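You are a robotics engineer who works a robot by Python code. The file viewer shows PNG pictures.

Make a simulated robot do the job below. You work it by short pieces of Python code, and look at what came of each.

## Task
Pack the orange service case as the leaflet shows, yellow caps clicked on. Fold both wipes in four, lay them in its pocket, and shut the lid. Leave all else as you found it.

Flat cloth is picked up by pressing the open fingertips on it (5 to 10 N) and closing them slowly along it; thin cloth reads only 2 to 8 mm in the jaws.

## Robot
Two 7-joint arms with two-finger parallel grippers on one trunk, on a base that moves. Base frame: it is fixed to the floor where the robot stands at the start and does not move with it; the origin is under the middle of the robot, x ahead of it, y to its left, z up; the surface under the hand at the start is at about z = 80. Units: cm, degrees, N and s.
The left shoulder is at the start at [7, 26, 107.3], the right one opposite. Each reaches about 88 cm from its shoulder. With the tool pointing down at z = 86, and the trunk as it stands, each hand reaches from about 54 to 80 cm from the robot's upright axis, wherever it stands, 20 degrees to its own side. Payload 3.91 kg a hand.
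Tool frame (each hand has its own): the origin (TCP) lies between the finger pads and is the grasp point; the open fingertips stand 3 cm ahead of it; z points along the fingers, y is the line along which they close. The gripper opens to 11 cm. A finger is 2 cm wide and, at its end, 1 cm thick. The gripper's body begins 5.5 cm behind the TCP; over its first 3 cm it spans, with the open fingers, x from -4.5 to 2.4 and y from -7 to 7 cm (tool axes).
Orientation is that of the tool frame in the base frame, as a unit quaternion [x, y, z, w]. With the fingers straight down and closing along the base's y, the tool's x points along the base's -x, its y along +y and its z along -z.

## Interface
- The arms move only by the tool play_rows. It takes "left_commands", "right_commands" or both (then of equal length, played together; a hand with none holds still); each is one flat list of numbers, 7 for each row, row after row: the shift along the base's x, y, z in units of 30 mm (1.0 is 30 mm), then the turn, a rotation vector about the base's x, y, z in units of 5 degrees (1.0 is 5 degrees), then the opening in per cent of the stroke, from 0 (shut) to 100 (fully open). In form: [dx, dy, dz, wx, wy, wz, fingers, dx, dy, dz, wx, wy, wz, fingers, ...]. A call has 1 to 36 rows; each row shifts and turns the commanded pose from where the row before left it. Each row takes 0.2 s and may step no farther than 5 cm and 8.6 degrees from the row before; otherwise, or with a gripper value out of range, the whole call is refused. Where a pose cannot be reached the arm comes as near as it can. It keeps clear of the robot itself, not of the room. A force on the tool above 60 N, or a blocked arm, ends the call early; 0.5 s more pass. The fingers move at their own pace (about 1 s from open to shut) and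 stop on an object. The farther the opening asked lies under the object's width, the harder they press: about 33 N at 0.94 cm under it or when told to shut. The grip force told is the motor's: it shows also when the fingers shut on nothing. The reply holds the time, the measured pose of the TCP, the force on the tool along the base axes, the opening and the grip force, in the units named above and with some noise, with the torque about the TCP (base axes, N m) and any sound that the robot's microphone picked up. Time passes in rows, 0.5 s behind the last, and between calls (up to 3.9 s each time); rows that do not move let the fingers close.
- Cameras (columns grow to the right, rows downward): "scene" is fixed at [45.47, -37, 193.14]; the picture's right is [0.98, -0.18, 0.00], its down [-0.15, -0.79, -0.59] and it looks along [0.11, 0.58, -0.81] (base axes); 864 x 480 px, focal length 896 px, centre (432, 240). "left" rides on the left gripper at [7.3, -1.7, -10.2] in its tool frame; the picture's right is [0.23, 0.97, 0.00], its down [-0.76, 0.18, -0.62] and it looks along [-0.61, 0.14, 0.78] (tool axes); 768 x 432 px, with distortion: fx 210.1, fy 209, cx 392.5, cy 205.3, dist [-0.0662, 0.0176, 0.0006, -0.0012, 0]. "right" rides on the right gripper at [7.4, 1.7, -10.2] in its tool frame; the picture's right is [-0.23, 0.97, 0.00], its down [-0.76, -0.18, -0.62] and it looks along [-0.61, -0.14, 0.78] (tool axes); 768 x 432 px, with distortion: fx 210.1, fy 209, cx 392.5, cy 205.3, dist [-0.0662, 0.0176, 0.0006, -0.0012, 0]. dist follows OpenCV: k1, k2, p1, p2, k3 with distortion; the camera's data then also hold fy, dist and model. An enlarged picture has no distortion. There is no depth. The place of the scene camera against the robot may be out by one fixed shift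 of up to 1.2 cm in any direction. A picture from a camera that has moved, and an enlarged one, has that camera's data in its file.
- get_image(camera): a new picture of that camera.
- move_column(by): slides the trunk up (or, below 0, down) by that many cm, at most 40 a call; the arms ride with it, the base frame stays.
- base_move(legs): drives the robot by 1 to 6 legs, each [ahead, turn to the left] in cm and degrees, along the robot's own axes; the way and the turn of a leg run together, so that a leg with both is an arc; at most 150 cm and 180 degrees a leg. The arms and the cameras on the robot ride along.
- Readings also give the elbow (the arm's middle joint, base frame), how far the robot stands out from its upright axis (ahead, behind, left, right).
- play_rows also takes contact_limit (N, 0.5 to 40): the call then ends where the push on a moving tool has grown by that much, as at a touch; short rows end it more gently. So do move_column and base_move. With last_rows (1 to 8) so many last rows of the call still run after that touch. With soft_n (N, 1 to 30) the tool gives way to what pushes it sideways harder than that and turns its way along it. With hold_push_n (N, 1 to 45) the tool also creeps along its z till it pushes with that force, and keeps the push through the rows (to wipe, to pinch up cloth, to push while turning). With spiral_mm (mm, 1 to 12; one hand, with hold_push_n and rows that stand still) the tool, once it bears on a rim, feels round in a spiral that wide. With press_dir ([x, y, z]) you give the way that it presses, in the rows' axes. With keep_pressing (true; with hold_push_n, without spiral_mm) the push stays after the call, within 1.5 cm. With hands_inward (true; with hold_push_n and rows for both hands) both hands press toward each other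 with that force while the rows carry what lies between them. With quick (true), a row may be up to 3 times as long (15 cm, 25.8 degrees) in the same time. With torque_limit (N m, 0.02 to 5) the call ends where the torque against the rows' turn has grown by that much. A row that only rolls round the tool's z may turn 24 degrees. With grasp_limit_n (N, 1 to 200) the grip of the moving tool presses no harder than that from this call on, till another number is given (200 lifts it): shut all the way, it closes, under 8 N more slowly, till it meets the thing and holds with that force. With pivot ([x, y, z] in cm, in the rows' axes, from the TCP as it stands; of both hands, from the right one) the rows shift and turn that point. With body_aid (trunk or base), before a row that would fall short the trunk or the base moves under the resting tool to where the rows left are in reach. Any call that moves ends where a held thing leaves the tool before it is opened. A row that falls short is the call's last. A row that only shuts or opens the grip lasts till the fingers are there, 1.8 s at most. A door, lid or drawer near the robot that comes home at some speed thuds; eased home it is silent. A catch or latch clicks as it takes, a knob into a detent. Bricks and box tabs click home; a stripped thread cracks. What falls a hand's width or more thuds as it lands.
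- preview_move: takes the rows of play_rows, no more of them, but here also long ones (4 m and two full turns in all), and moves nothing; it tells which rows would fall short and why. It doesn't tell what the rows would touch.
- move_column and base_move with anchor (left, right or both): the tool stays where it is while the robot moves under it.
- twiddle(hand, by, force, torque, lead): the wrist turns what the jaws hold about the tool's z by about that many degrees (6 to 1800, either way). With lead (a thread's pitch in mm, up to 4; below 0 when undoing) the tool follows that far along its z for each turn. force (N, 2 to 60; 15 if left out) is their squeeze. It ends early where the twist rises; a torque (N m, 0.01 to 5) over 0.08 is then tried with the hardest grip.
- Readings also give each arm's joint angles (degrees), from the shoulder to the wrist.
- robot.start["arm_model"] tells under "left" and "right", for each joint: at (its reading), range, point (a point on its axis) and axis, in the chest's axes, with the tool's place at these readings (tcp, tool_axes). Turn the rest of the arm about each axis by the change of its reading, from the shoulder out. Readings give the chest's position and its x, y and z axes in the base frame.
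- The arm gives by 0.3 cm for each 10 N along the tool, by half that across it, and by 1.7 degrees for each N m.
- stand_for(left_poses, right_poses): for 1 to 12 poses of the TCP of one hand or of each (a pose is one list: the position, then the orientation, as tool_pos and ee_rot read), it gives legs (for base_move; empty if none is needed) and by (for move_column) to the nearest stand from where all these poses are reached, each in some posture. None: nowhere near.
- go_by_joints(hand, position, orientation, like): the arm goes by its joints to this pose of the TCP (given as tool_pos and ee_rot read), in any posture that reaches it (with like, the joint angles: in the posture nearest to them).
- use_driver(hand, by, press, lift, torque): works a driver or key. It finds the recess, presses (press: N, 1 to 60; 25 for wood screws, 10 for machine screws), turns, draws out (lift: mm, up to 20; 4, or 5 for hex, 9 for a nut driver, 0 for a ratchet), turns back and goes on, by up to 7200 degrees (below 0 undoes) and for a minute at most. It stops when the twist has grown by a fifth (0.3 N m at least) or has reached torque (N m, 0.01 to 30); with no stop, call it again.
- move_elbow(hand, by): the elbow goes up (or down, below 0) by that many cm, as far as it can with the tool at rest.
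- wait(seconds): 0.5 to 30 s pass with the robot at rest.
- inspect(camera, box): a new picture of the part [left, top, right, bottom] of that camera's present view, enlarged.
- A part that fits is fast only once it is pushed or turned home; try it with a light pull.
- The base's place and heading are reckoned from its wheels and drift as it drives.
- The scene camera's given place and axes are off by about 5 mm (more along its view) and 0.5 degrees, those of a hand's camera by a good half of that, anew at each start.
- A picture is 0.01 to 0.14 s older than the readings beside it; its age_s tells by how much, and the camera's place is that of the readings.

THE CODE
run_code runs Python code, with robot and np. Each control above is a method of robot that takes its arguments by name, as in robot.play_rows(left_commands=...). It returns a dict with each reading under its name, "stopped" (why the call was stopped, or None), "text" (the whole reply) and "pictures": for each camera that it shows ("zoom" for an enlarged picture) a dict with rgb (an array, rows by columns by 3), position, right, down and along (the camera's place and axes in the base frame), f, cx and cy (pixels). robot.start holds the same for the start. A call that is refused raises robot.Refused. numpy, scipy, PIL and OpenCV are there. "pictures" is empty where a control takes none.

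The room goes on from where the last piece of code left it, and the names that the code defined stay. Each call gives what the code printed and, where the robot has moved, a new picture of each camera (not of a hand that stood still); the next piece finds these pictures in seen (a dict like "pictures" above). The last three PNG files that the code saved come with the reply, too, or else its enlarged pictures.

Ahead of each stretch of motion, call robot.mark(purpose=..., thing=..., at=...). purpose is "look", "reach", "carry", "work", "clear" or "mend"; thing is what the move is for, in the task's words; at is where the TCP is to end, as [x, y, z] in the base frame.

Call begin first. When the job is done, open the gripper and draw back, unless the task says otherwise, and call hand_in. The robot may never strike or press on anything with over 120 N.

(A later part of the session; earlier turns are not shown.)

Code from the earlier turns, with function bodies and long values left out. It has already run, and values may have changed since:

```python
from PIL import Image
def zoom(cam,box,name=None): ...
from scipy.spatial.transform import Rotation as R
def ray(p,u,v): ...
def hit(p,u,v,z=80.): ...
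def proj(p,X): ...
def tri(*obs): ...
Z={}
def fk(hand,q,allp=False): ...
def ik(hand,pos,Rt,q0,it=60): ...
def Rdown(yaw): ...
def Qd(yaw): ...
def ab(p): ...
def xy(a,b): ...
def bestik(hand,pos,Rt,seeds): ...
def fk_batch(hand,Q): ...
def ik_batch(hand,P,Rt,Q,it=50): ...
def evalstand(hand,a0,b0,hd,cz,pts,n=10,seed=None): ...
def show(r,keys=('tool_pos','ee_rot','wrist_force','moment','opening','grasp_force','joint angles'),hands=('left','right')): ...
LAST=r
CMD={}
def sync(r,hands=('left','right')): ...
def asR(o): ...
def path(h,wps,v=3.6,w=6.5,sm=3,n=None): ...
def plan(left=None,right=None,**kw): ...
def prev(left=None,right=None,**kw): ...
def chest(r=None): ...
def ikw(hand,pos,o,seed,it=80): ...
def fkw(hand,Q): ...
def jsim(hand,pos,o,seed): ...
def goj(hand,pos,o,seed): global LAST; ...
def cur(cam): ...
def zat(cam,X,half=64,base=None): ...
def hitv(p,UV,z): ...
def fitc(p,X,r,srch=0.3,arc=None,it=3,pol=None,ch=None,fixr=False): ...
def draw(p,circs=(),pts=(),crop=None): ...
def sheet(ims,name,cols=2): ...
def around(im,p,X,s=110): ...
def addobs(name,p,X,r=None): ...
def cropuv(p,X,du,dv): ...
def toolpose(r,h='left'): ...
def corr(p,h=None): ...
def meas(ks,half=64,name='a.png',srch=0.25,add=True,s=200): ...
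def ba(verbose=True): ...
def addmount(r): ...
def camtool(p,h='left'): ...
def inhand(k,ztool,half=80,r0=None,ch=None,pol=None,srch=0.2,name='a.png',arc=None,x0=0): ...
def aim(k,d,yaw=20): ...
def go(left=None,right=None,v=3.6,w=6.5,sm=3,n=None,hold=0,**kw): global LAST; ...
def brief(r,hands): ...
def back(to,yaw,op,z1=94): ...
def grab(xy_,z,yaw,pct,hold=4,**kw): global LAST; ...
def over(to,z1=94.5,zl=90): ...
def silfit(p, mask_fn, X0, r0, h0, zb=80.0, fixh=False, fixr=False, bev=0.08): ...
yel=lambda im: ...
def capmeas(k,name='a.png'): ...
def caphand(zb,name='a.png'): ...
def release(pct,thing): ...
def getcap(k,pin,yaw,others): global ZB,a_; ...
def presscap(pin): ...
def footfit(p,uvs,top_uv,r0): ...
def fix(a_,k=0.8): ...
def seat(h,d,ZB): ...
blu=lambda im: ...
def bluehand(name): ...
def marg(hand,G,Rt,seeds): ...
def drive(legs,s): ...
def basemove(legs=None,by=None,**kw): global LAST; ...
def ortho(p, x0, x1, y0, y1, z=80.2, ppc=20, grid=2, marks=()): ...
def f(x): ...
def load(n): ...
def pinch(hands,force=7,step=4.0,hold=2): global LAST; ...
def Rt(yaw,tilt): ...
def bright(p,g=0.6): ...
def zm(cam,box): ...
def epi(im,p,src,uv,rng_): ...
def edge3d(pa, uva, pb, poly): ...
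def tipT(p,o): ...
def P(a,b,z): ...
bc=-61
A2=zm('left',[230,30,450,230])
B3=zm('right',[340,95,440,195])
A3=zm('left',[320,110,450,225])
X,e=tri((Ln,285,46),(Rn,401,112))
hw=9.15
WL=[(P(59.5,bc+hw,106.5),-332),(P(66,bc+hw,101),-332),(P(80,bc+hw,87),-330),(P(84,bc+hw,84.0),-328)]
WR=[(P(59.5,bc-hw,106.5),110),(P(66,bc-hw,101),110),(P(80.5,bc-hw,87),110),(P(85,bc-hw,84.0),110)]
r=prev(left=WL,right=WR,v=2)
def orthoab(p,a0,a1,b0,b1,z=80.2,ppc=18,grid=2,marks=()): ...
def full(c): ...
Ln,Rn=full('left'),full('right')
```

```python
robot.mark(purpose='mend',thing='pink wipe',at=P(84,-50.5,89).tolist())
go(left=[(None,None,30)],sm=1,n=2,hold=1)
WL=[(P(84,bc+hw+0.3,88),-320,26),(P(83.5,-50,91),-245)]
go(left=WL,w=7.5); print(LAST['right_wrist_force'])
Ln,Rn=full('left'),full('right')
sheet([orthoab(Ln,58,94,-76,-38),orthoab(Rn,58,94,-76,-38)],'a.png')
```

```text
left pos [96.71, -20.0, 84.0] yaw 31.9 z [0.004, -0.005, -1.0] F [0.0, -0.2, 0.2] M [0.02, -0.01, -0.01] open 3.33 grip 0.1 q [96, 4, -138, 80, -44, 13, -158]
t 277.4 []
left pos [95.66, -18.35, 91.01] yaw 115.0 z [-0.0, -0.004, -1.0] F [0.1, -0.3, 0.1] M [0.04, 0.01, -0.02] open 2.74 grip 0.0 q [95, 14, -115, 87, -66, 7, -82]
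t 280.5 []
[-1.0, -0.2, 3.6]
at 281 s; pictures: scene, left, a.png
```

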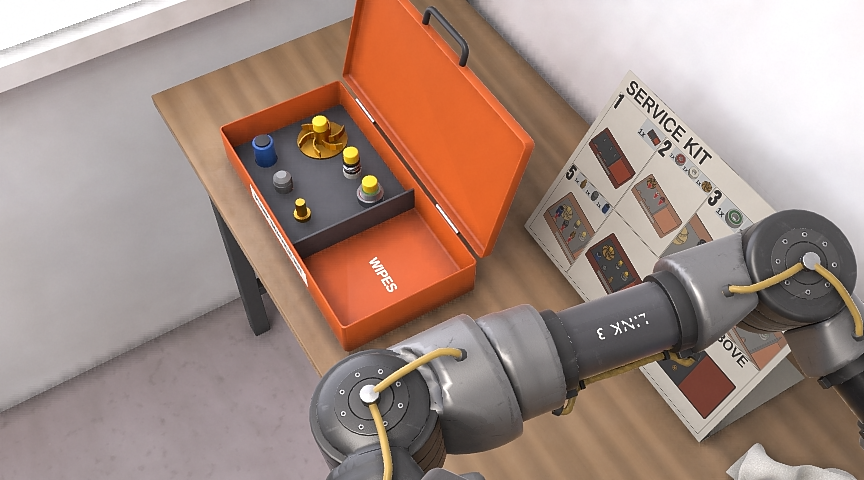

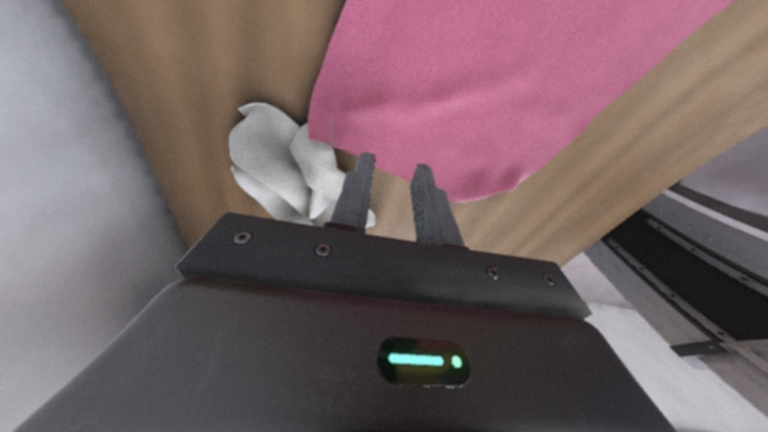

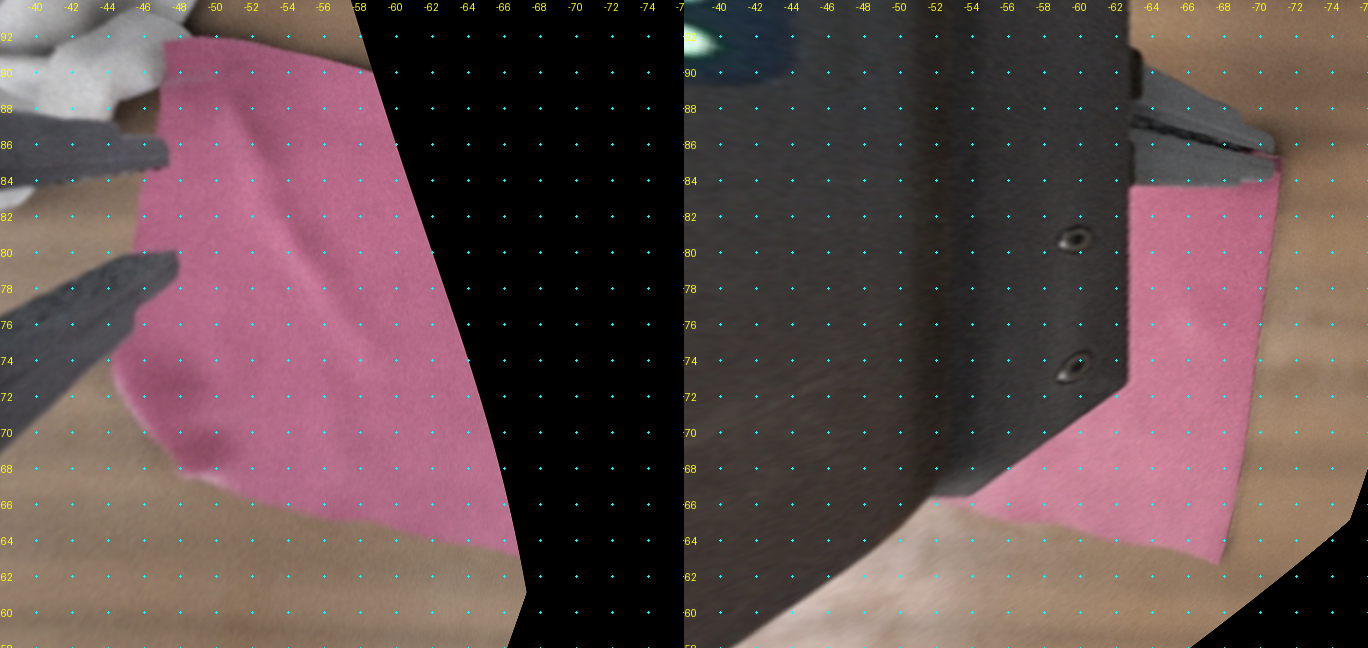

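```python
A2=zm('left',[220,60,420,230])
def fp(a,b,yaw,op):
    T=Rdown(yaw-20); return [np.array([a,b,0])+T@np.array([x,s*(op/2+k),0]) for x in (-1,1) for s in (-1,1) for k in (0,1)]
mk=fp(88.3,-51.2,101,2.74)
sheet([orthoab(corr(Z['lw3']),80,98,-58,-40,z=80.6,ppc=32,grid=1,marks=mk),orthoab(A2,80,98,-58,-40,z=81.0,ppc=32,grid=1,marks=mk)],'a.png'); bright(A2,0.9).save('b.png')
r=prev(left=[(P(88.3,-51.2,86),101),(P(88.3,-51.2,82.8),101)])
```

```text
{'left': 6} every row is in reach
at 281 s; pictures: scene, a.png, b.png
```

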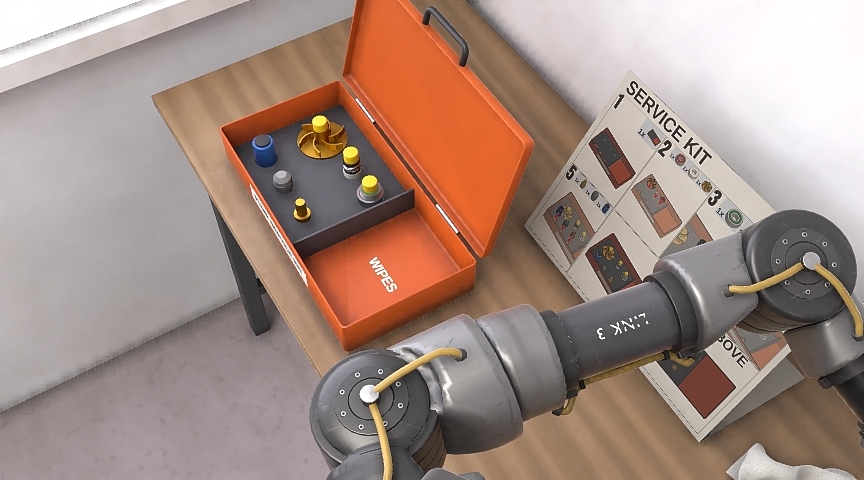

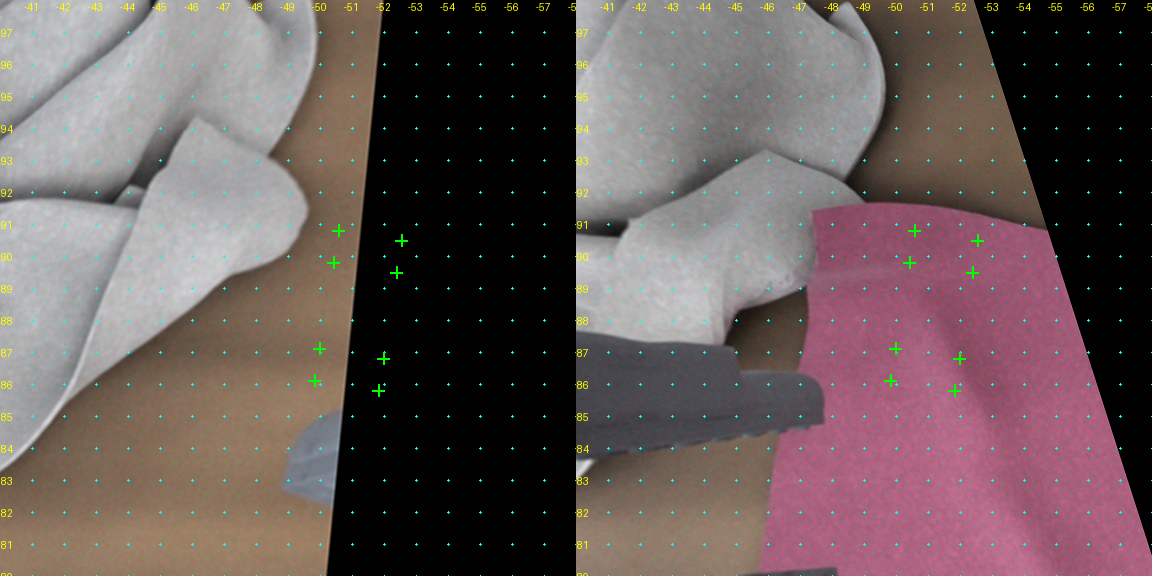

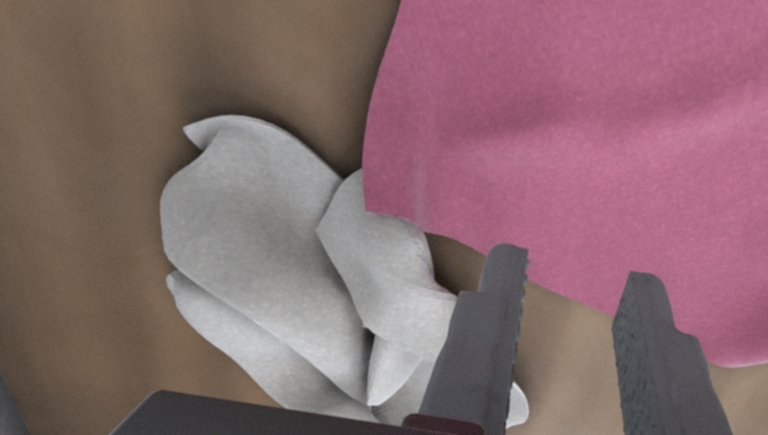

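```python
robot.mark(purpose='reach',thing='pink wipe',at=P(89.05,-51.0,83.2).tolist())
go(left=[(P(89.05,-51.0,87.5),101,30),(P(89.05,-51.0,84.2),101,None,1.5)],v=2.5,sm=2)
go(left=[(P(89.05,-51.0,82.7),101)],v=0.3,sm=1,contact_limit=4)
A2=zm('left',[300,110,470,230]); i1=bright(A2,0.9)
pinch(['left'])
A2=zm('left',[300,110,470,230]); sheet([i1,bright(A2,0.9)],'a.png')
```

```text
left pos [101.19, -17.4, 84.17] yaw 101.3 z [0.001, 0.002, -1.0] F [0.2, -0.5, -0.1] M [0.07, 0.03, 0.0] open 3.27 grip 0.1 q [89, 7, -123, 64, -59, 12, -108]
t 282.1 []
left pos [101.19, -17.5, 83.17] yaw 101.3 z [0.003, 0.003, -1.0] F [-0.1, -0.3, 1.1] M [0.03, -0.02, -0.01] open 3.27 grip 0.1 q [88, 7, -124, 63, -58, 12, -108]
t 283.7 ["stopped in row 5 (left hand): the force on the tool changed by as much as was asked; the commanded pose now lies on the row's line, as far along as the tool got"]
left pos [101.25, -17.53, 83.16] yaw 101.3 z [0.003, -0.003, -1.0] F [-0.3, -0.5, 7.0] M [0.03, 0.01, -0.02] open 0.43 grip 4.7 q [88, 7, -124, 63, -58, 12, -108]
t 292.7 []
at 293 s; pictures: scene, left, a.png
```

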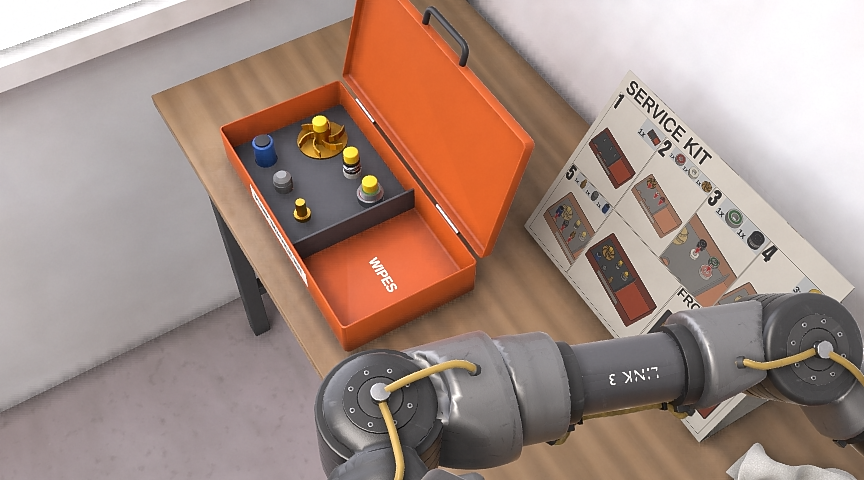

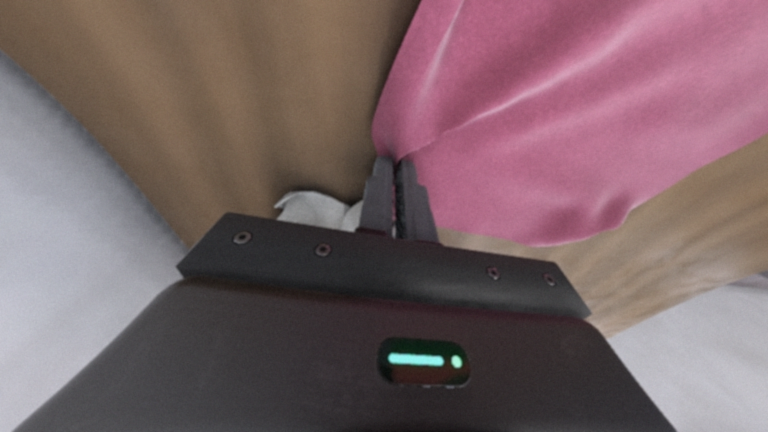

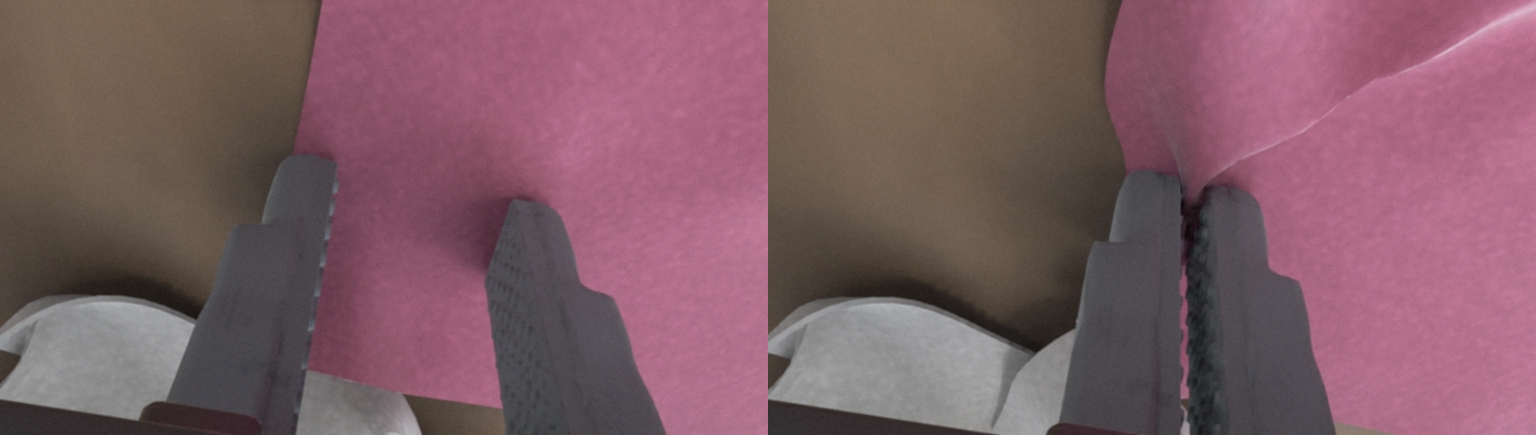

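```python
r=robot.play_rows(left_commands=[0,0,0,0,0,0,0]*2,grasp_limit_n=25); LAST=r; brief(r,['left','right'])
```

```text
left pos [101.2, -17.51, 83.16] yaw 101.3 z [0.006, -0.005, -1.0] F [0.2, -1.9, 6.8] M [0.03, 0.01, -0.02] open 0.2 grip 31.1 q [88, 7, -123, 63, -58, 12, -108]
right pos [103.81, -36.86, 84.07] yaw 110.0 z [-0.0, 0.003, -1.0] F [-0.4, 1.1, 0.5] M [0.04, -0.03, 0.01] open 0.2 grip 32.5 q [85, -12, -130, 37, -59, 27, 38]
t 293.4 []
at 293 s; pictures: scene
```

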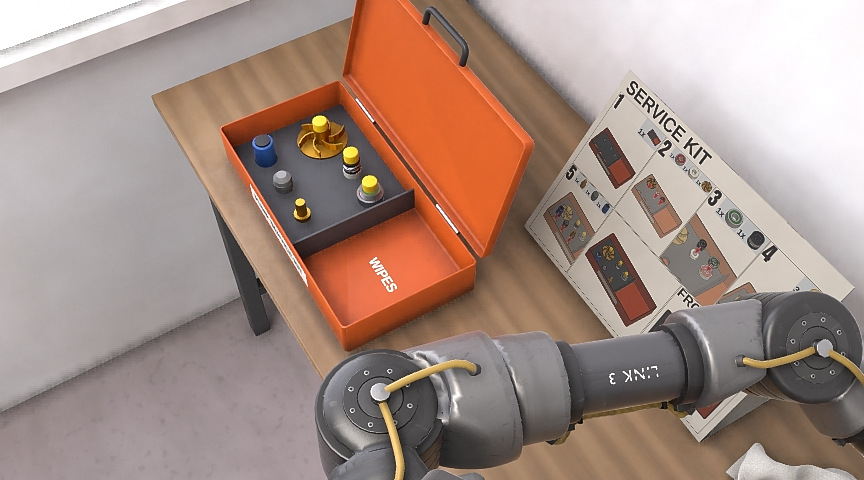

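```python
CMD['left'][0][2]=82.82
robot.mark(purpose='work',thing='pink wipe',at=P(87,-51.6,92.5).tolist())
WL=[(P(87.6,-51.5,87),101),(P(87.0,-51.6,93),101)]
WR=[(P(84.6,-70.3,88.3),104),(P(84.0,-70.4,94.6),101)]
if 'every row' in prev(left=WL,right=WR,v=1.5)['text']: go(left=WL,right=WR,v=1.5,hold=1)
Ln,Rn=full('left'),full('right')
sheet([orthoab(Ln,58,94,-76,-38),orthoab(Rn,58,94,-76,-38)],'a.png')
```

```text
{'left': 10, 'right': 10} every row is in reach
left pos [99.55, -18.71, 93.0] yaw 101.3 z [-0.003, -0.0, -1.0] F [0.2, -0.3, -0.2] M [0.02, 0.03, -0.01] open 0.2 grip 30.7 q [98, 10, -118, 76, -66, 14, -101]
right pos [103.03, -37.48, 94.57] yaw 101.1 z [-0.002, 0.001, -1.0] F [-0.1, -0.1, -0.2] M [0.01, 0.0, 0.05] open 0.2 grip 32.8 q [96, -4, -118, 54, -70, 22, 49]
t 295.9 []
at 296 s; pictures: scene, right, left, a.png
```

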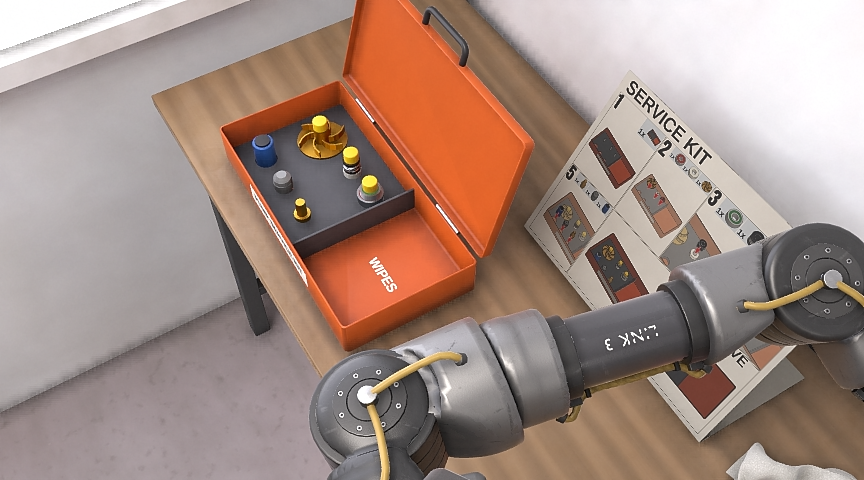

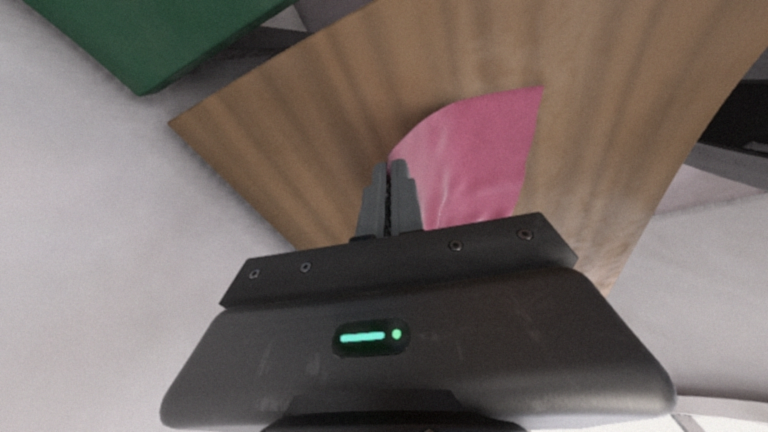

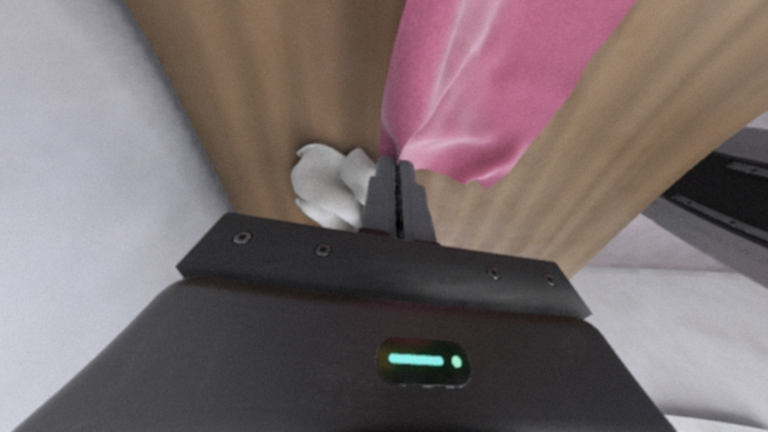

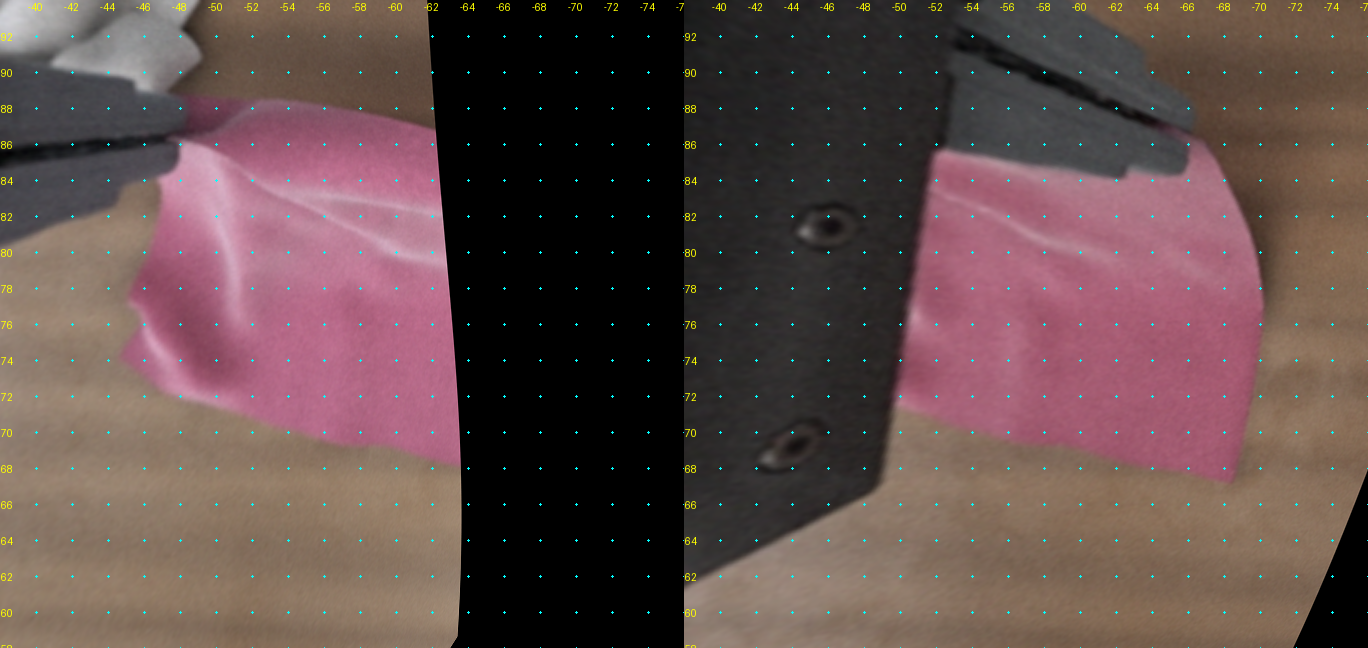

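```python
A2=zm('left',[380,90,560,210]); bright(A2,1.0).save('a.png')
```

```text
at 296 s; pictures: a.png
```

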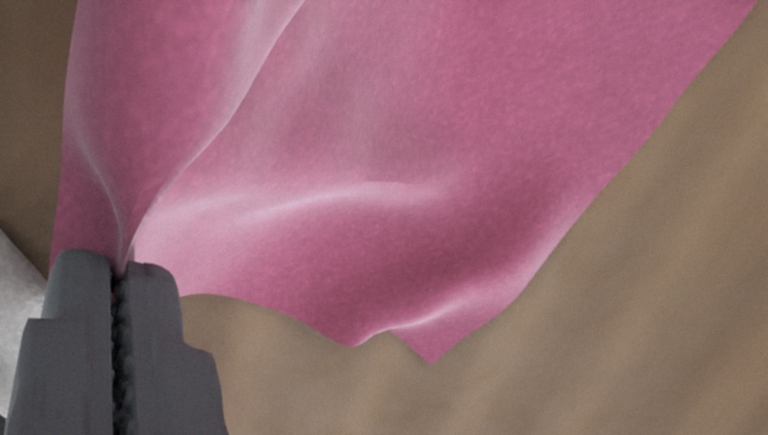

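```python
WL=[(P(87.2,-51.6,97.6),101)]
WR=[(P(83.6,-70.4,99.0),101)]
go(left=WL,right=WR,v=1.5,hold=1)
Ln,Rn=full('left'),full('right')
sheet([orthoab(Ln,58,94,-76,-38),orthoab(Rn,58,94,-76,-38)],'a.png')
A2=zm('left',[380,70,560,190]); bright(A2,1.0).save('b.png')
```

```text
left pos [99.67, -18.65, 97.59] yaw 101.3 z [-0.003, -0.003, -1.0] F [0.2, -0.5, 0.0] M [0.02, 0.03, -0.01] open 0.2 grip 30.8 q [102, 11, -116, 78, -69, 17, -101]
right pos [102.73, -37.62, 99.0] yaw 101.1 z [-0.0, 0.003, -1.0] F [0.0, 0.2, -0.3] M [0.0, 0.01, 0.04] open 0.2 grip 33.5 q [100, -3, -115, 56, -74, 23, 49]
t 297.6 []
at 298 s; pictures: scene, right, left, a.png, b.png
```

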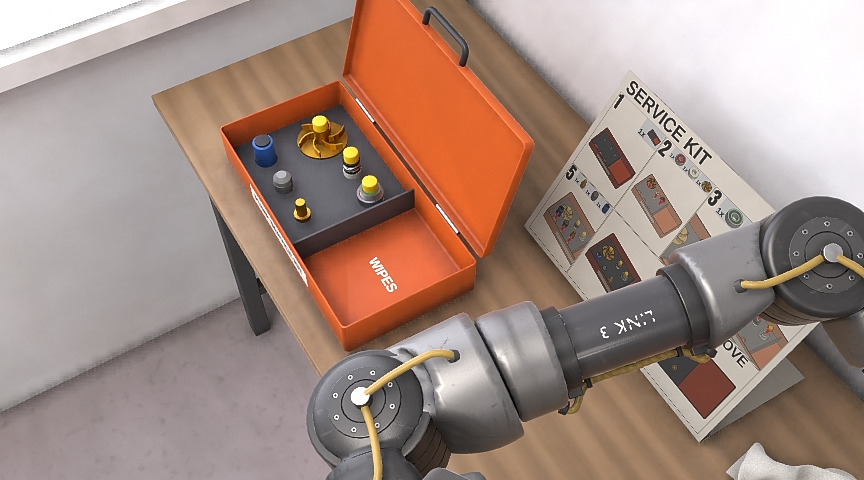

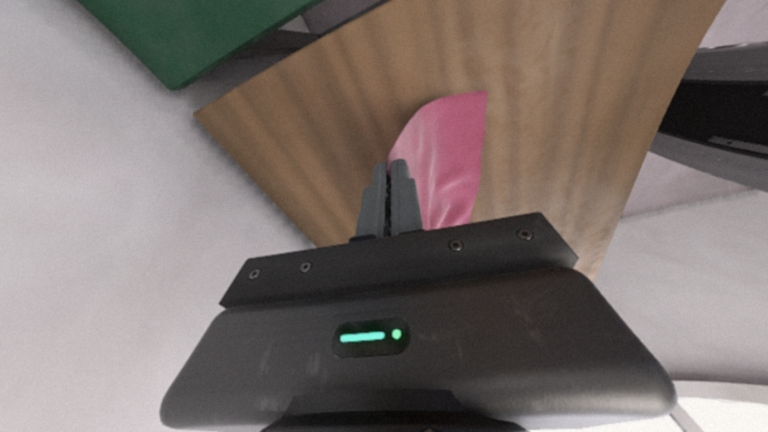

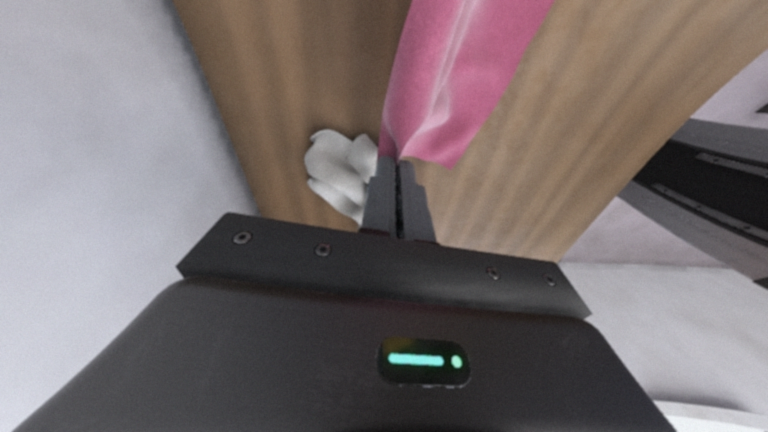

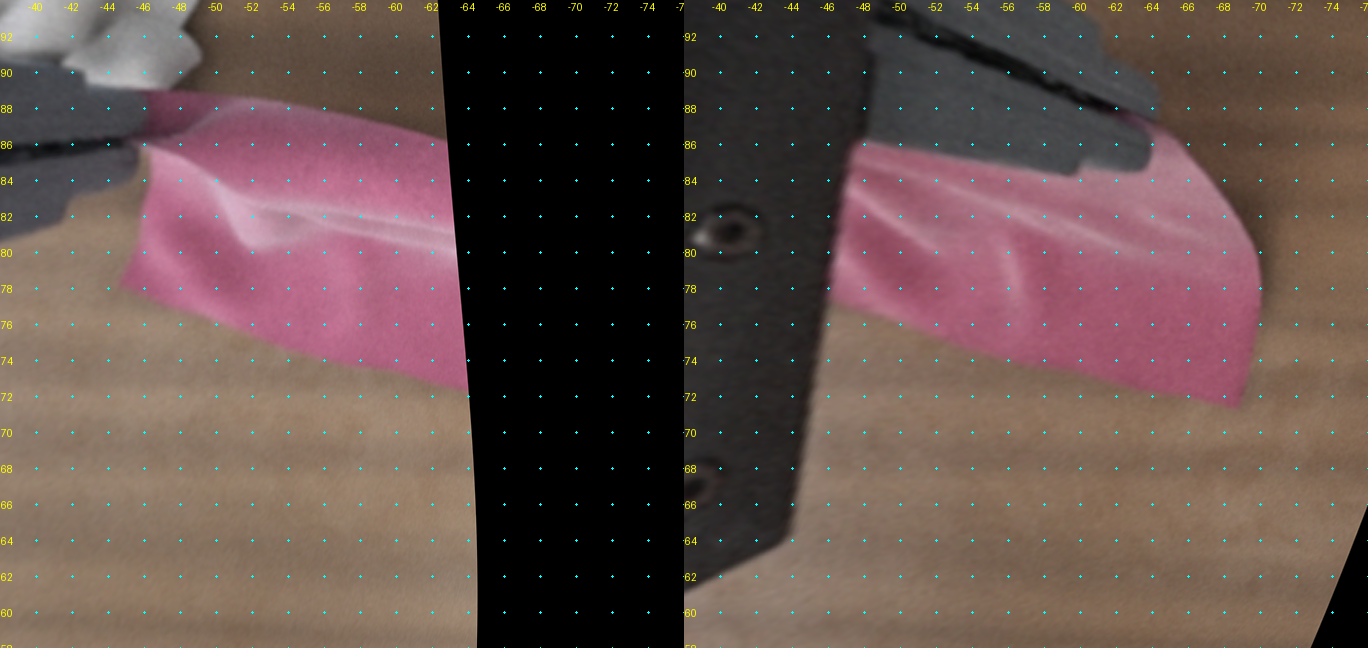

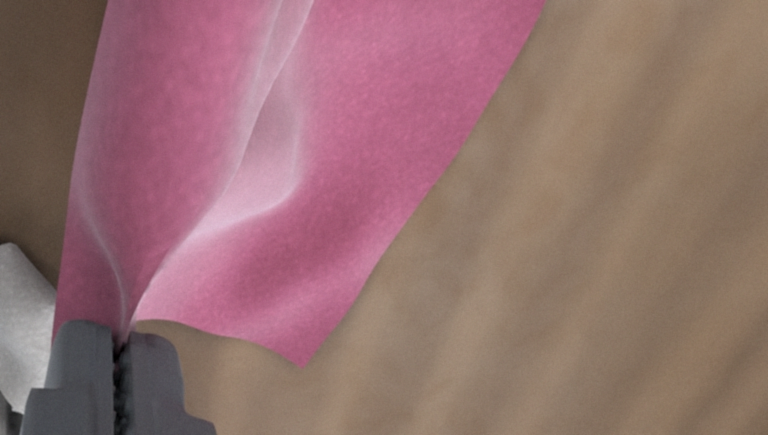

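```python
WL=[(P(87.6,-51.8,93.3),95),(P(83.8,-50.7,89.3),94),(P(80.9,-49.8,85.0),94)]
WR=[(P(82.2,-70.1,94.8),95),(P(77.6,-68.8,90.3),94),(P(73.9,-67.7,85.3),94)]
robot.mark(purpose='work',thing='pink wipe',at=P(80.9,-49.8,84.3).tolist())
if 'every row' in prev(left=WL,right=WR,v=1.4)['text']: go(left=WL,right=WR,v=1.4,hold=1)
A2=zm('left',[250,40,560,230]); B3=zm('right',[230,60,520,240])
sheet([orthoab(A2,66,94,-66,-38,ppc=24,grid=1,z=80.3),orthoab(B3,62,90,-78,-50,ppc=24,grid=1,z=80.3)],'a.png'); sheet([bright(A2,1.0),bright(B3,1.0)],'b.png')
```

```text
{'left': 15, 'right': 15} every row is in reach
left pos [93.15, -19.1, 85.02] yaw 94.5 z [-0.003, -0.0, -1.0] F [0.4, -0.6, 0.2] M [0.02, 0.06, 0.02] open 0.2 grip 30.7 q [90, 12, -119, 88, -61, 1, -100]
right pos [92.65, -38.32, 85.33] yaw 93.9 z [-0.003, -0.0, -1.0] F [0.0, 0.2, 0.1] M [0.04, 0.0, 0.05] open 0.2 grip 32.7 q [87, 5, -112, 82, -67, 0, 74]
t 301.3 []
at 301 s; pictures: scene, right, left, a.png, b.png
```

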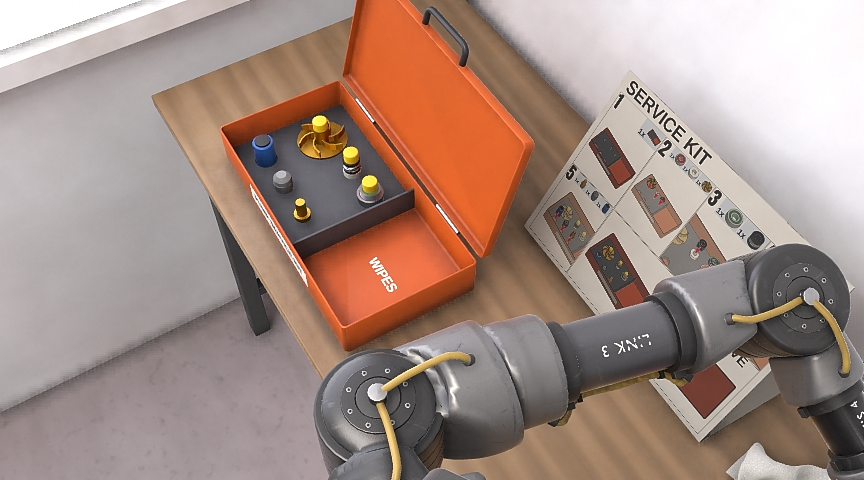

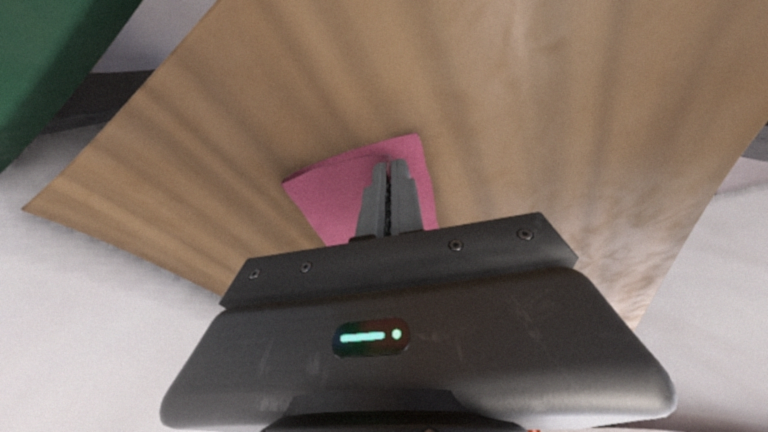

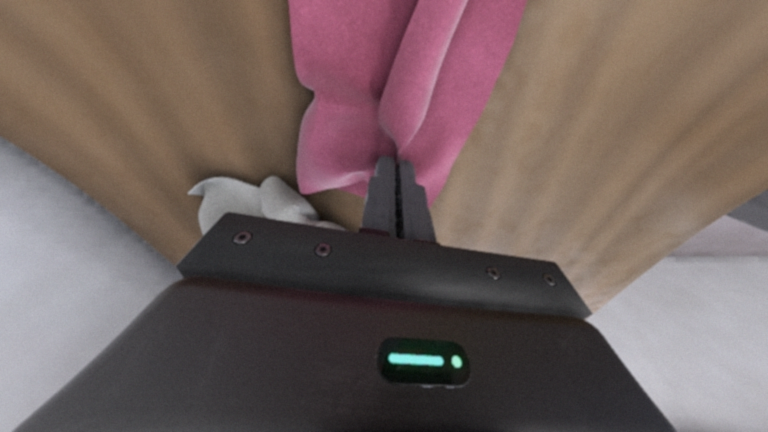

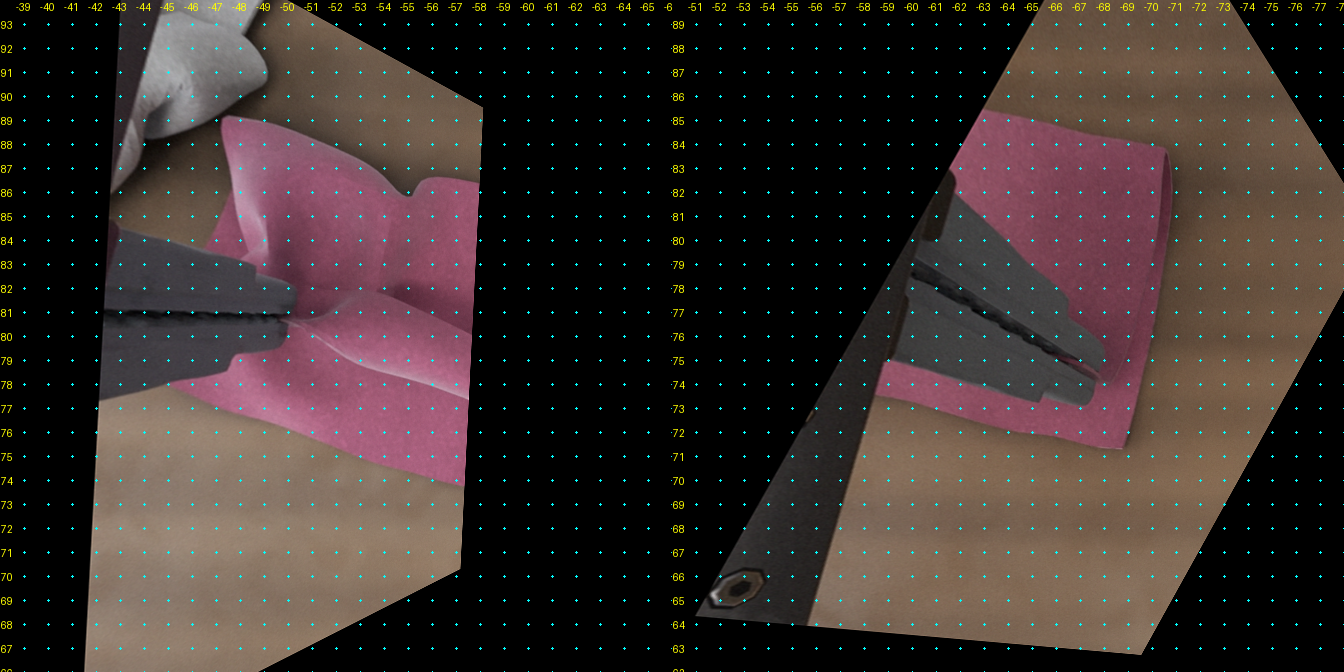

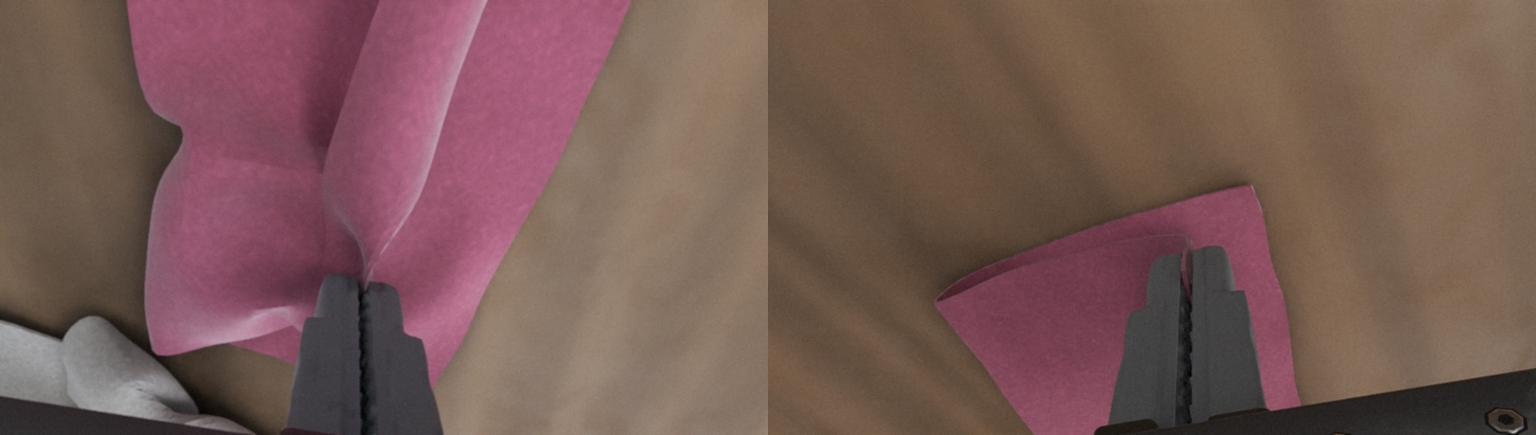

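```python
go(left=[(P(80.6,-49.7,84.0),94)],right=[(P(73.7,-67.7,84.4),94)],v=0.6,sm=1)
robot.mark(purpose='clear',thing='pink wipe',at=P(80,-50,95).tolist())
go(left=[(P(80.3,-49.7,84.4),94,55),(P(80.0,-49.7,89),94),(P(80,-50.5,97),94)],right=[(P(73.4,-67.7,84.8),94,55),(P(73,-67.7,89),94),(P(72,-73,99),Rt(96,15))],v=2)
Ln,Rn=full('left'),full('right')
sheet([orthoab(Ln,62,96,-78,-38),orthoab(Rn,62,96,-78,-38)],'a.png')
```

```text
left pos [92.85, -19.07, 84.0] yaw 94.5 z [-0.003, -0.0, -1.0] F [0.2, -0.6, 0.0] M [0.02, 0.02, 0.02] open 0.2 grip 31.0 q [89, 12, -120, 88, -60, 0, -100]
right pos [92.46, -38.39, 84.36] yaw 93.9 z [-0.003, -0.0, -1.0] F [-0.1, 0.4, 0.0] M [0.02, -0.01, 0.05] open 0.2 grip 33.0 q [86, 5, -113, 82, -67, -1, 73]
t 302.2 []
left pos [92.57, -20.07, 97.05] yaw 93.9 z [-0.003, -0.0, -1.0] F [-0.1, -0.4, 0.0] M [0.04, -0.02, -0.01] open 6.04 grip 0.1 q [103, 14, -114, 98, -68, 10, -93]
right pos [92.64, -44.01, 99.03] yaw 95.9 z [-0.027, 0.26, -0.965] F [-0.5, 0.1, 0.2] M [-0.03, -0.05, -0.01] open 6.11 grip 0.0 q [98, 26, -103, 100, -65, 11, 70]
t 309.9 []
at 310 s; pictures: scene, right, left, a.png
```

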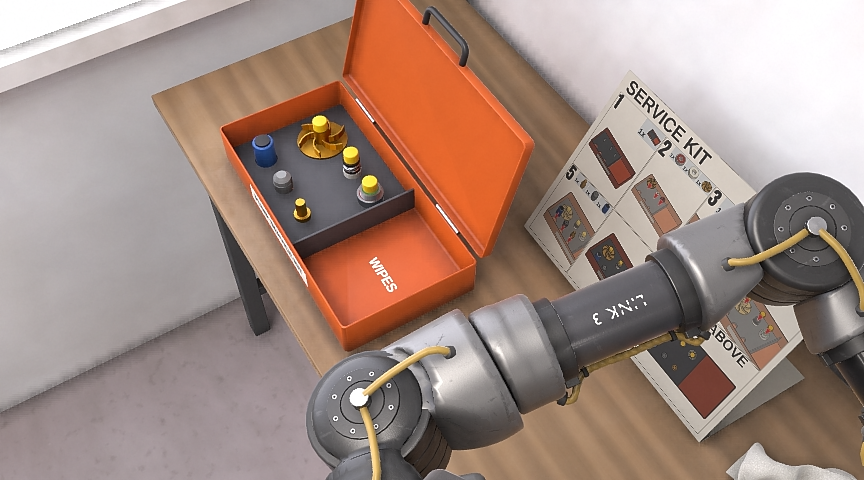

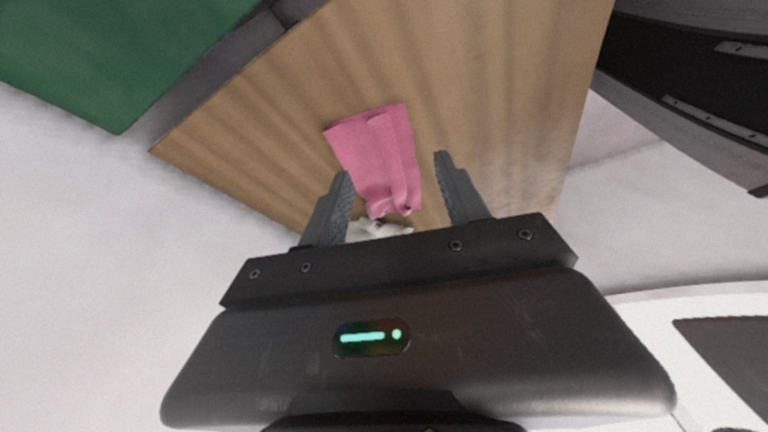

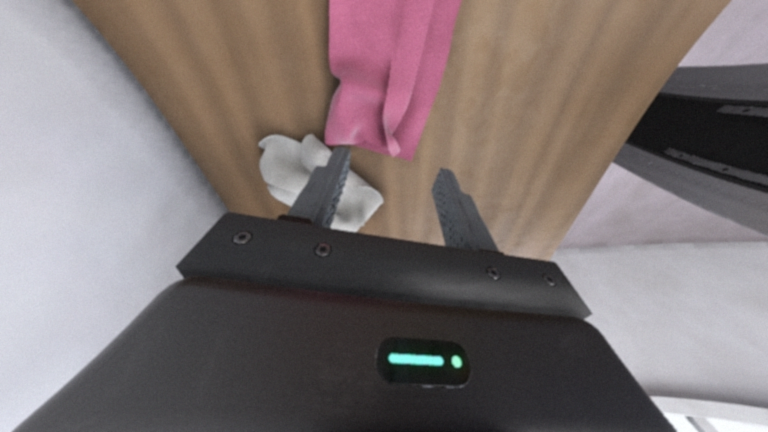

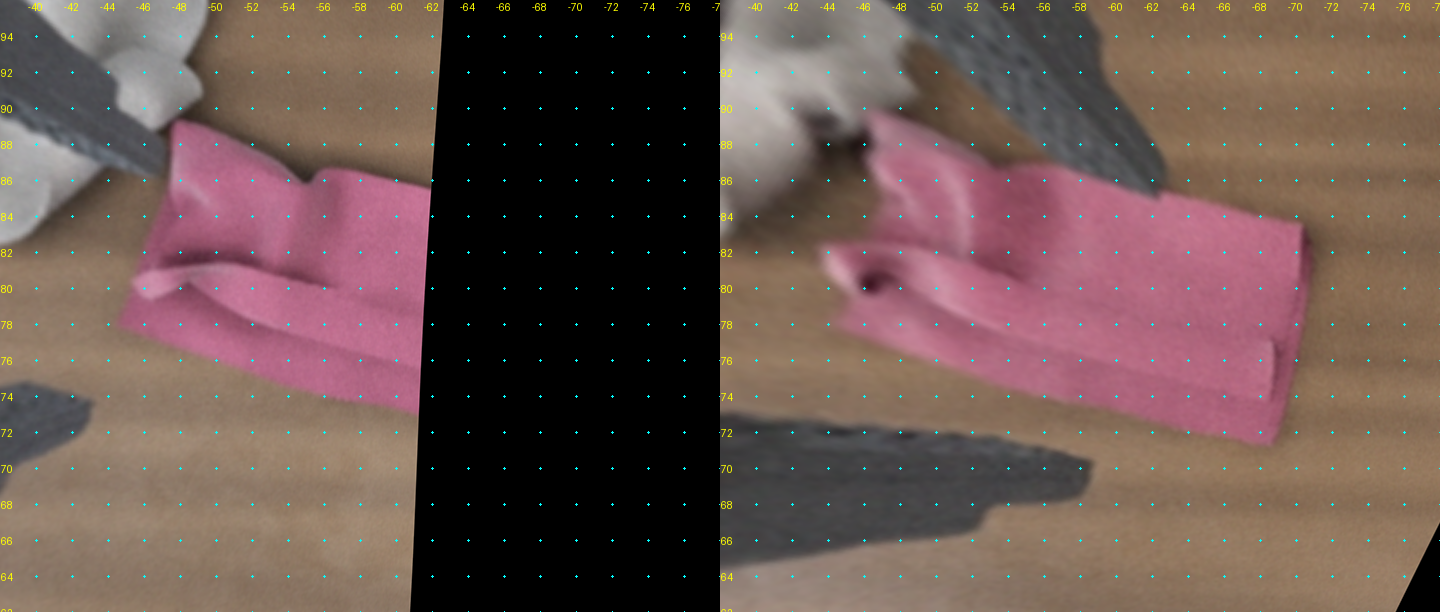

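```python
A2=zm('left',[300,0,480,170]); B3=zm('right',[310,90,440,230]); A3=zm('left',[320,95,430,165]); B4=zm('right',[315,95,415,150])
sheet([bright(A2,1.0),bright(B3,1.0),bright(A3,1.0),bright(B4,1.0)],'a.png')
```

```text
at 310 s; pictures: a.png
```

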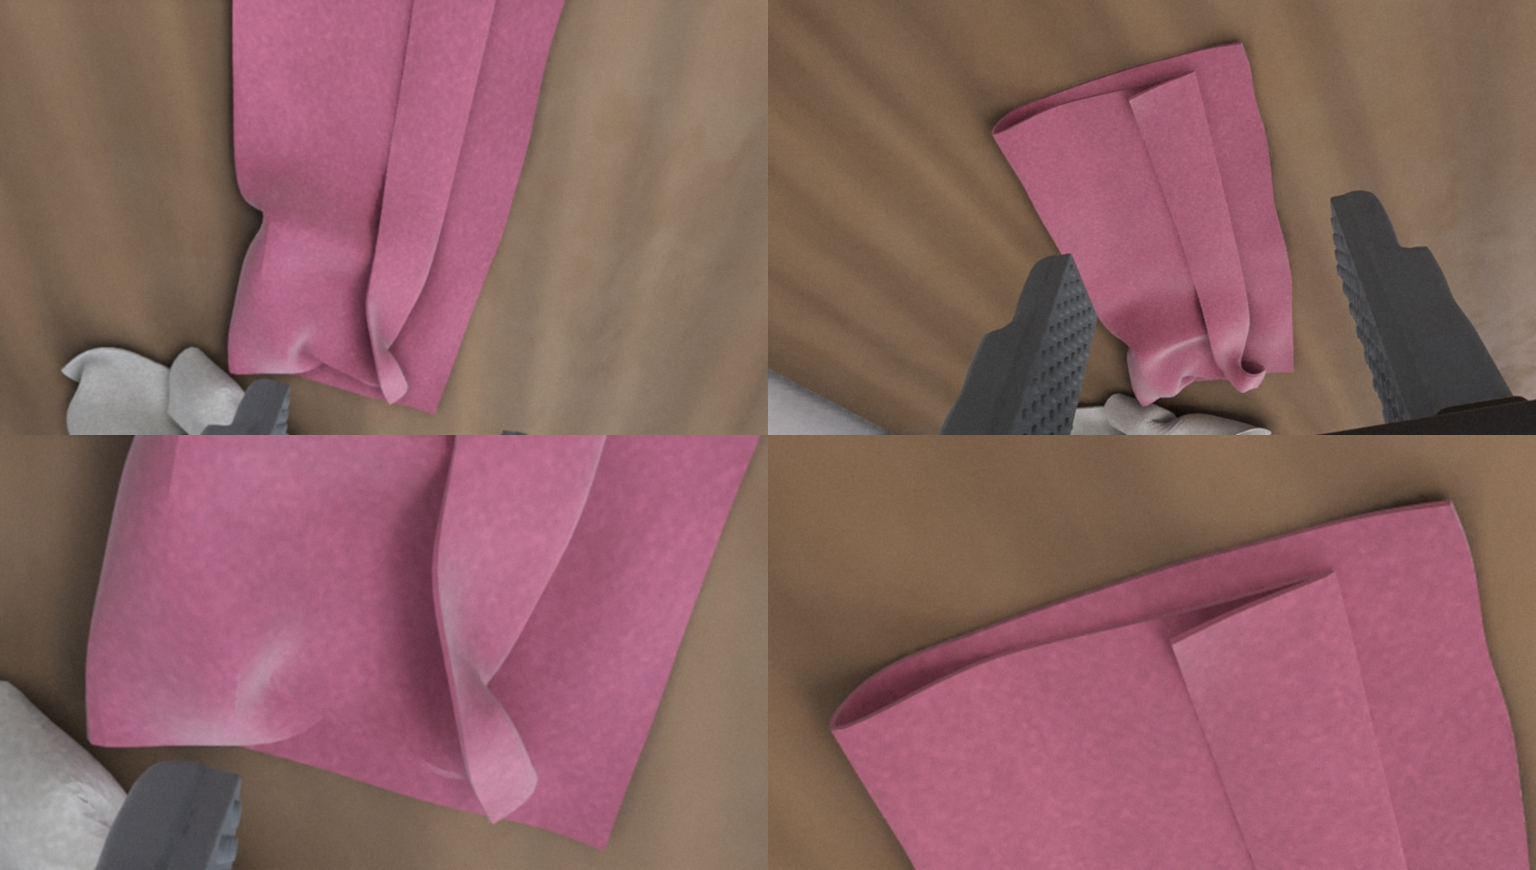

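```python
B5=zm('right',[362,186,426,222]); A5=zm('left',[355,105,425,165])
im=bright(B5,0.9); 
sheet([bright(A5,0.9).resize((1152,652),Image.BICUBIC)],'a.png'); im.resize((1152,652),Image.BICUBIC).save('b.png')
print(tri((A3,493,387),(B3,484,391)))
```

```text
(array([ 91.41, -15.9 ,  82.23]), [0.10044933139350584, 0.10044933139353136])
at 310 s; pictures: a.png, b.png
```

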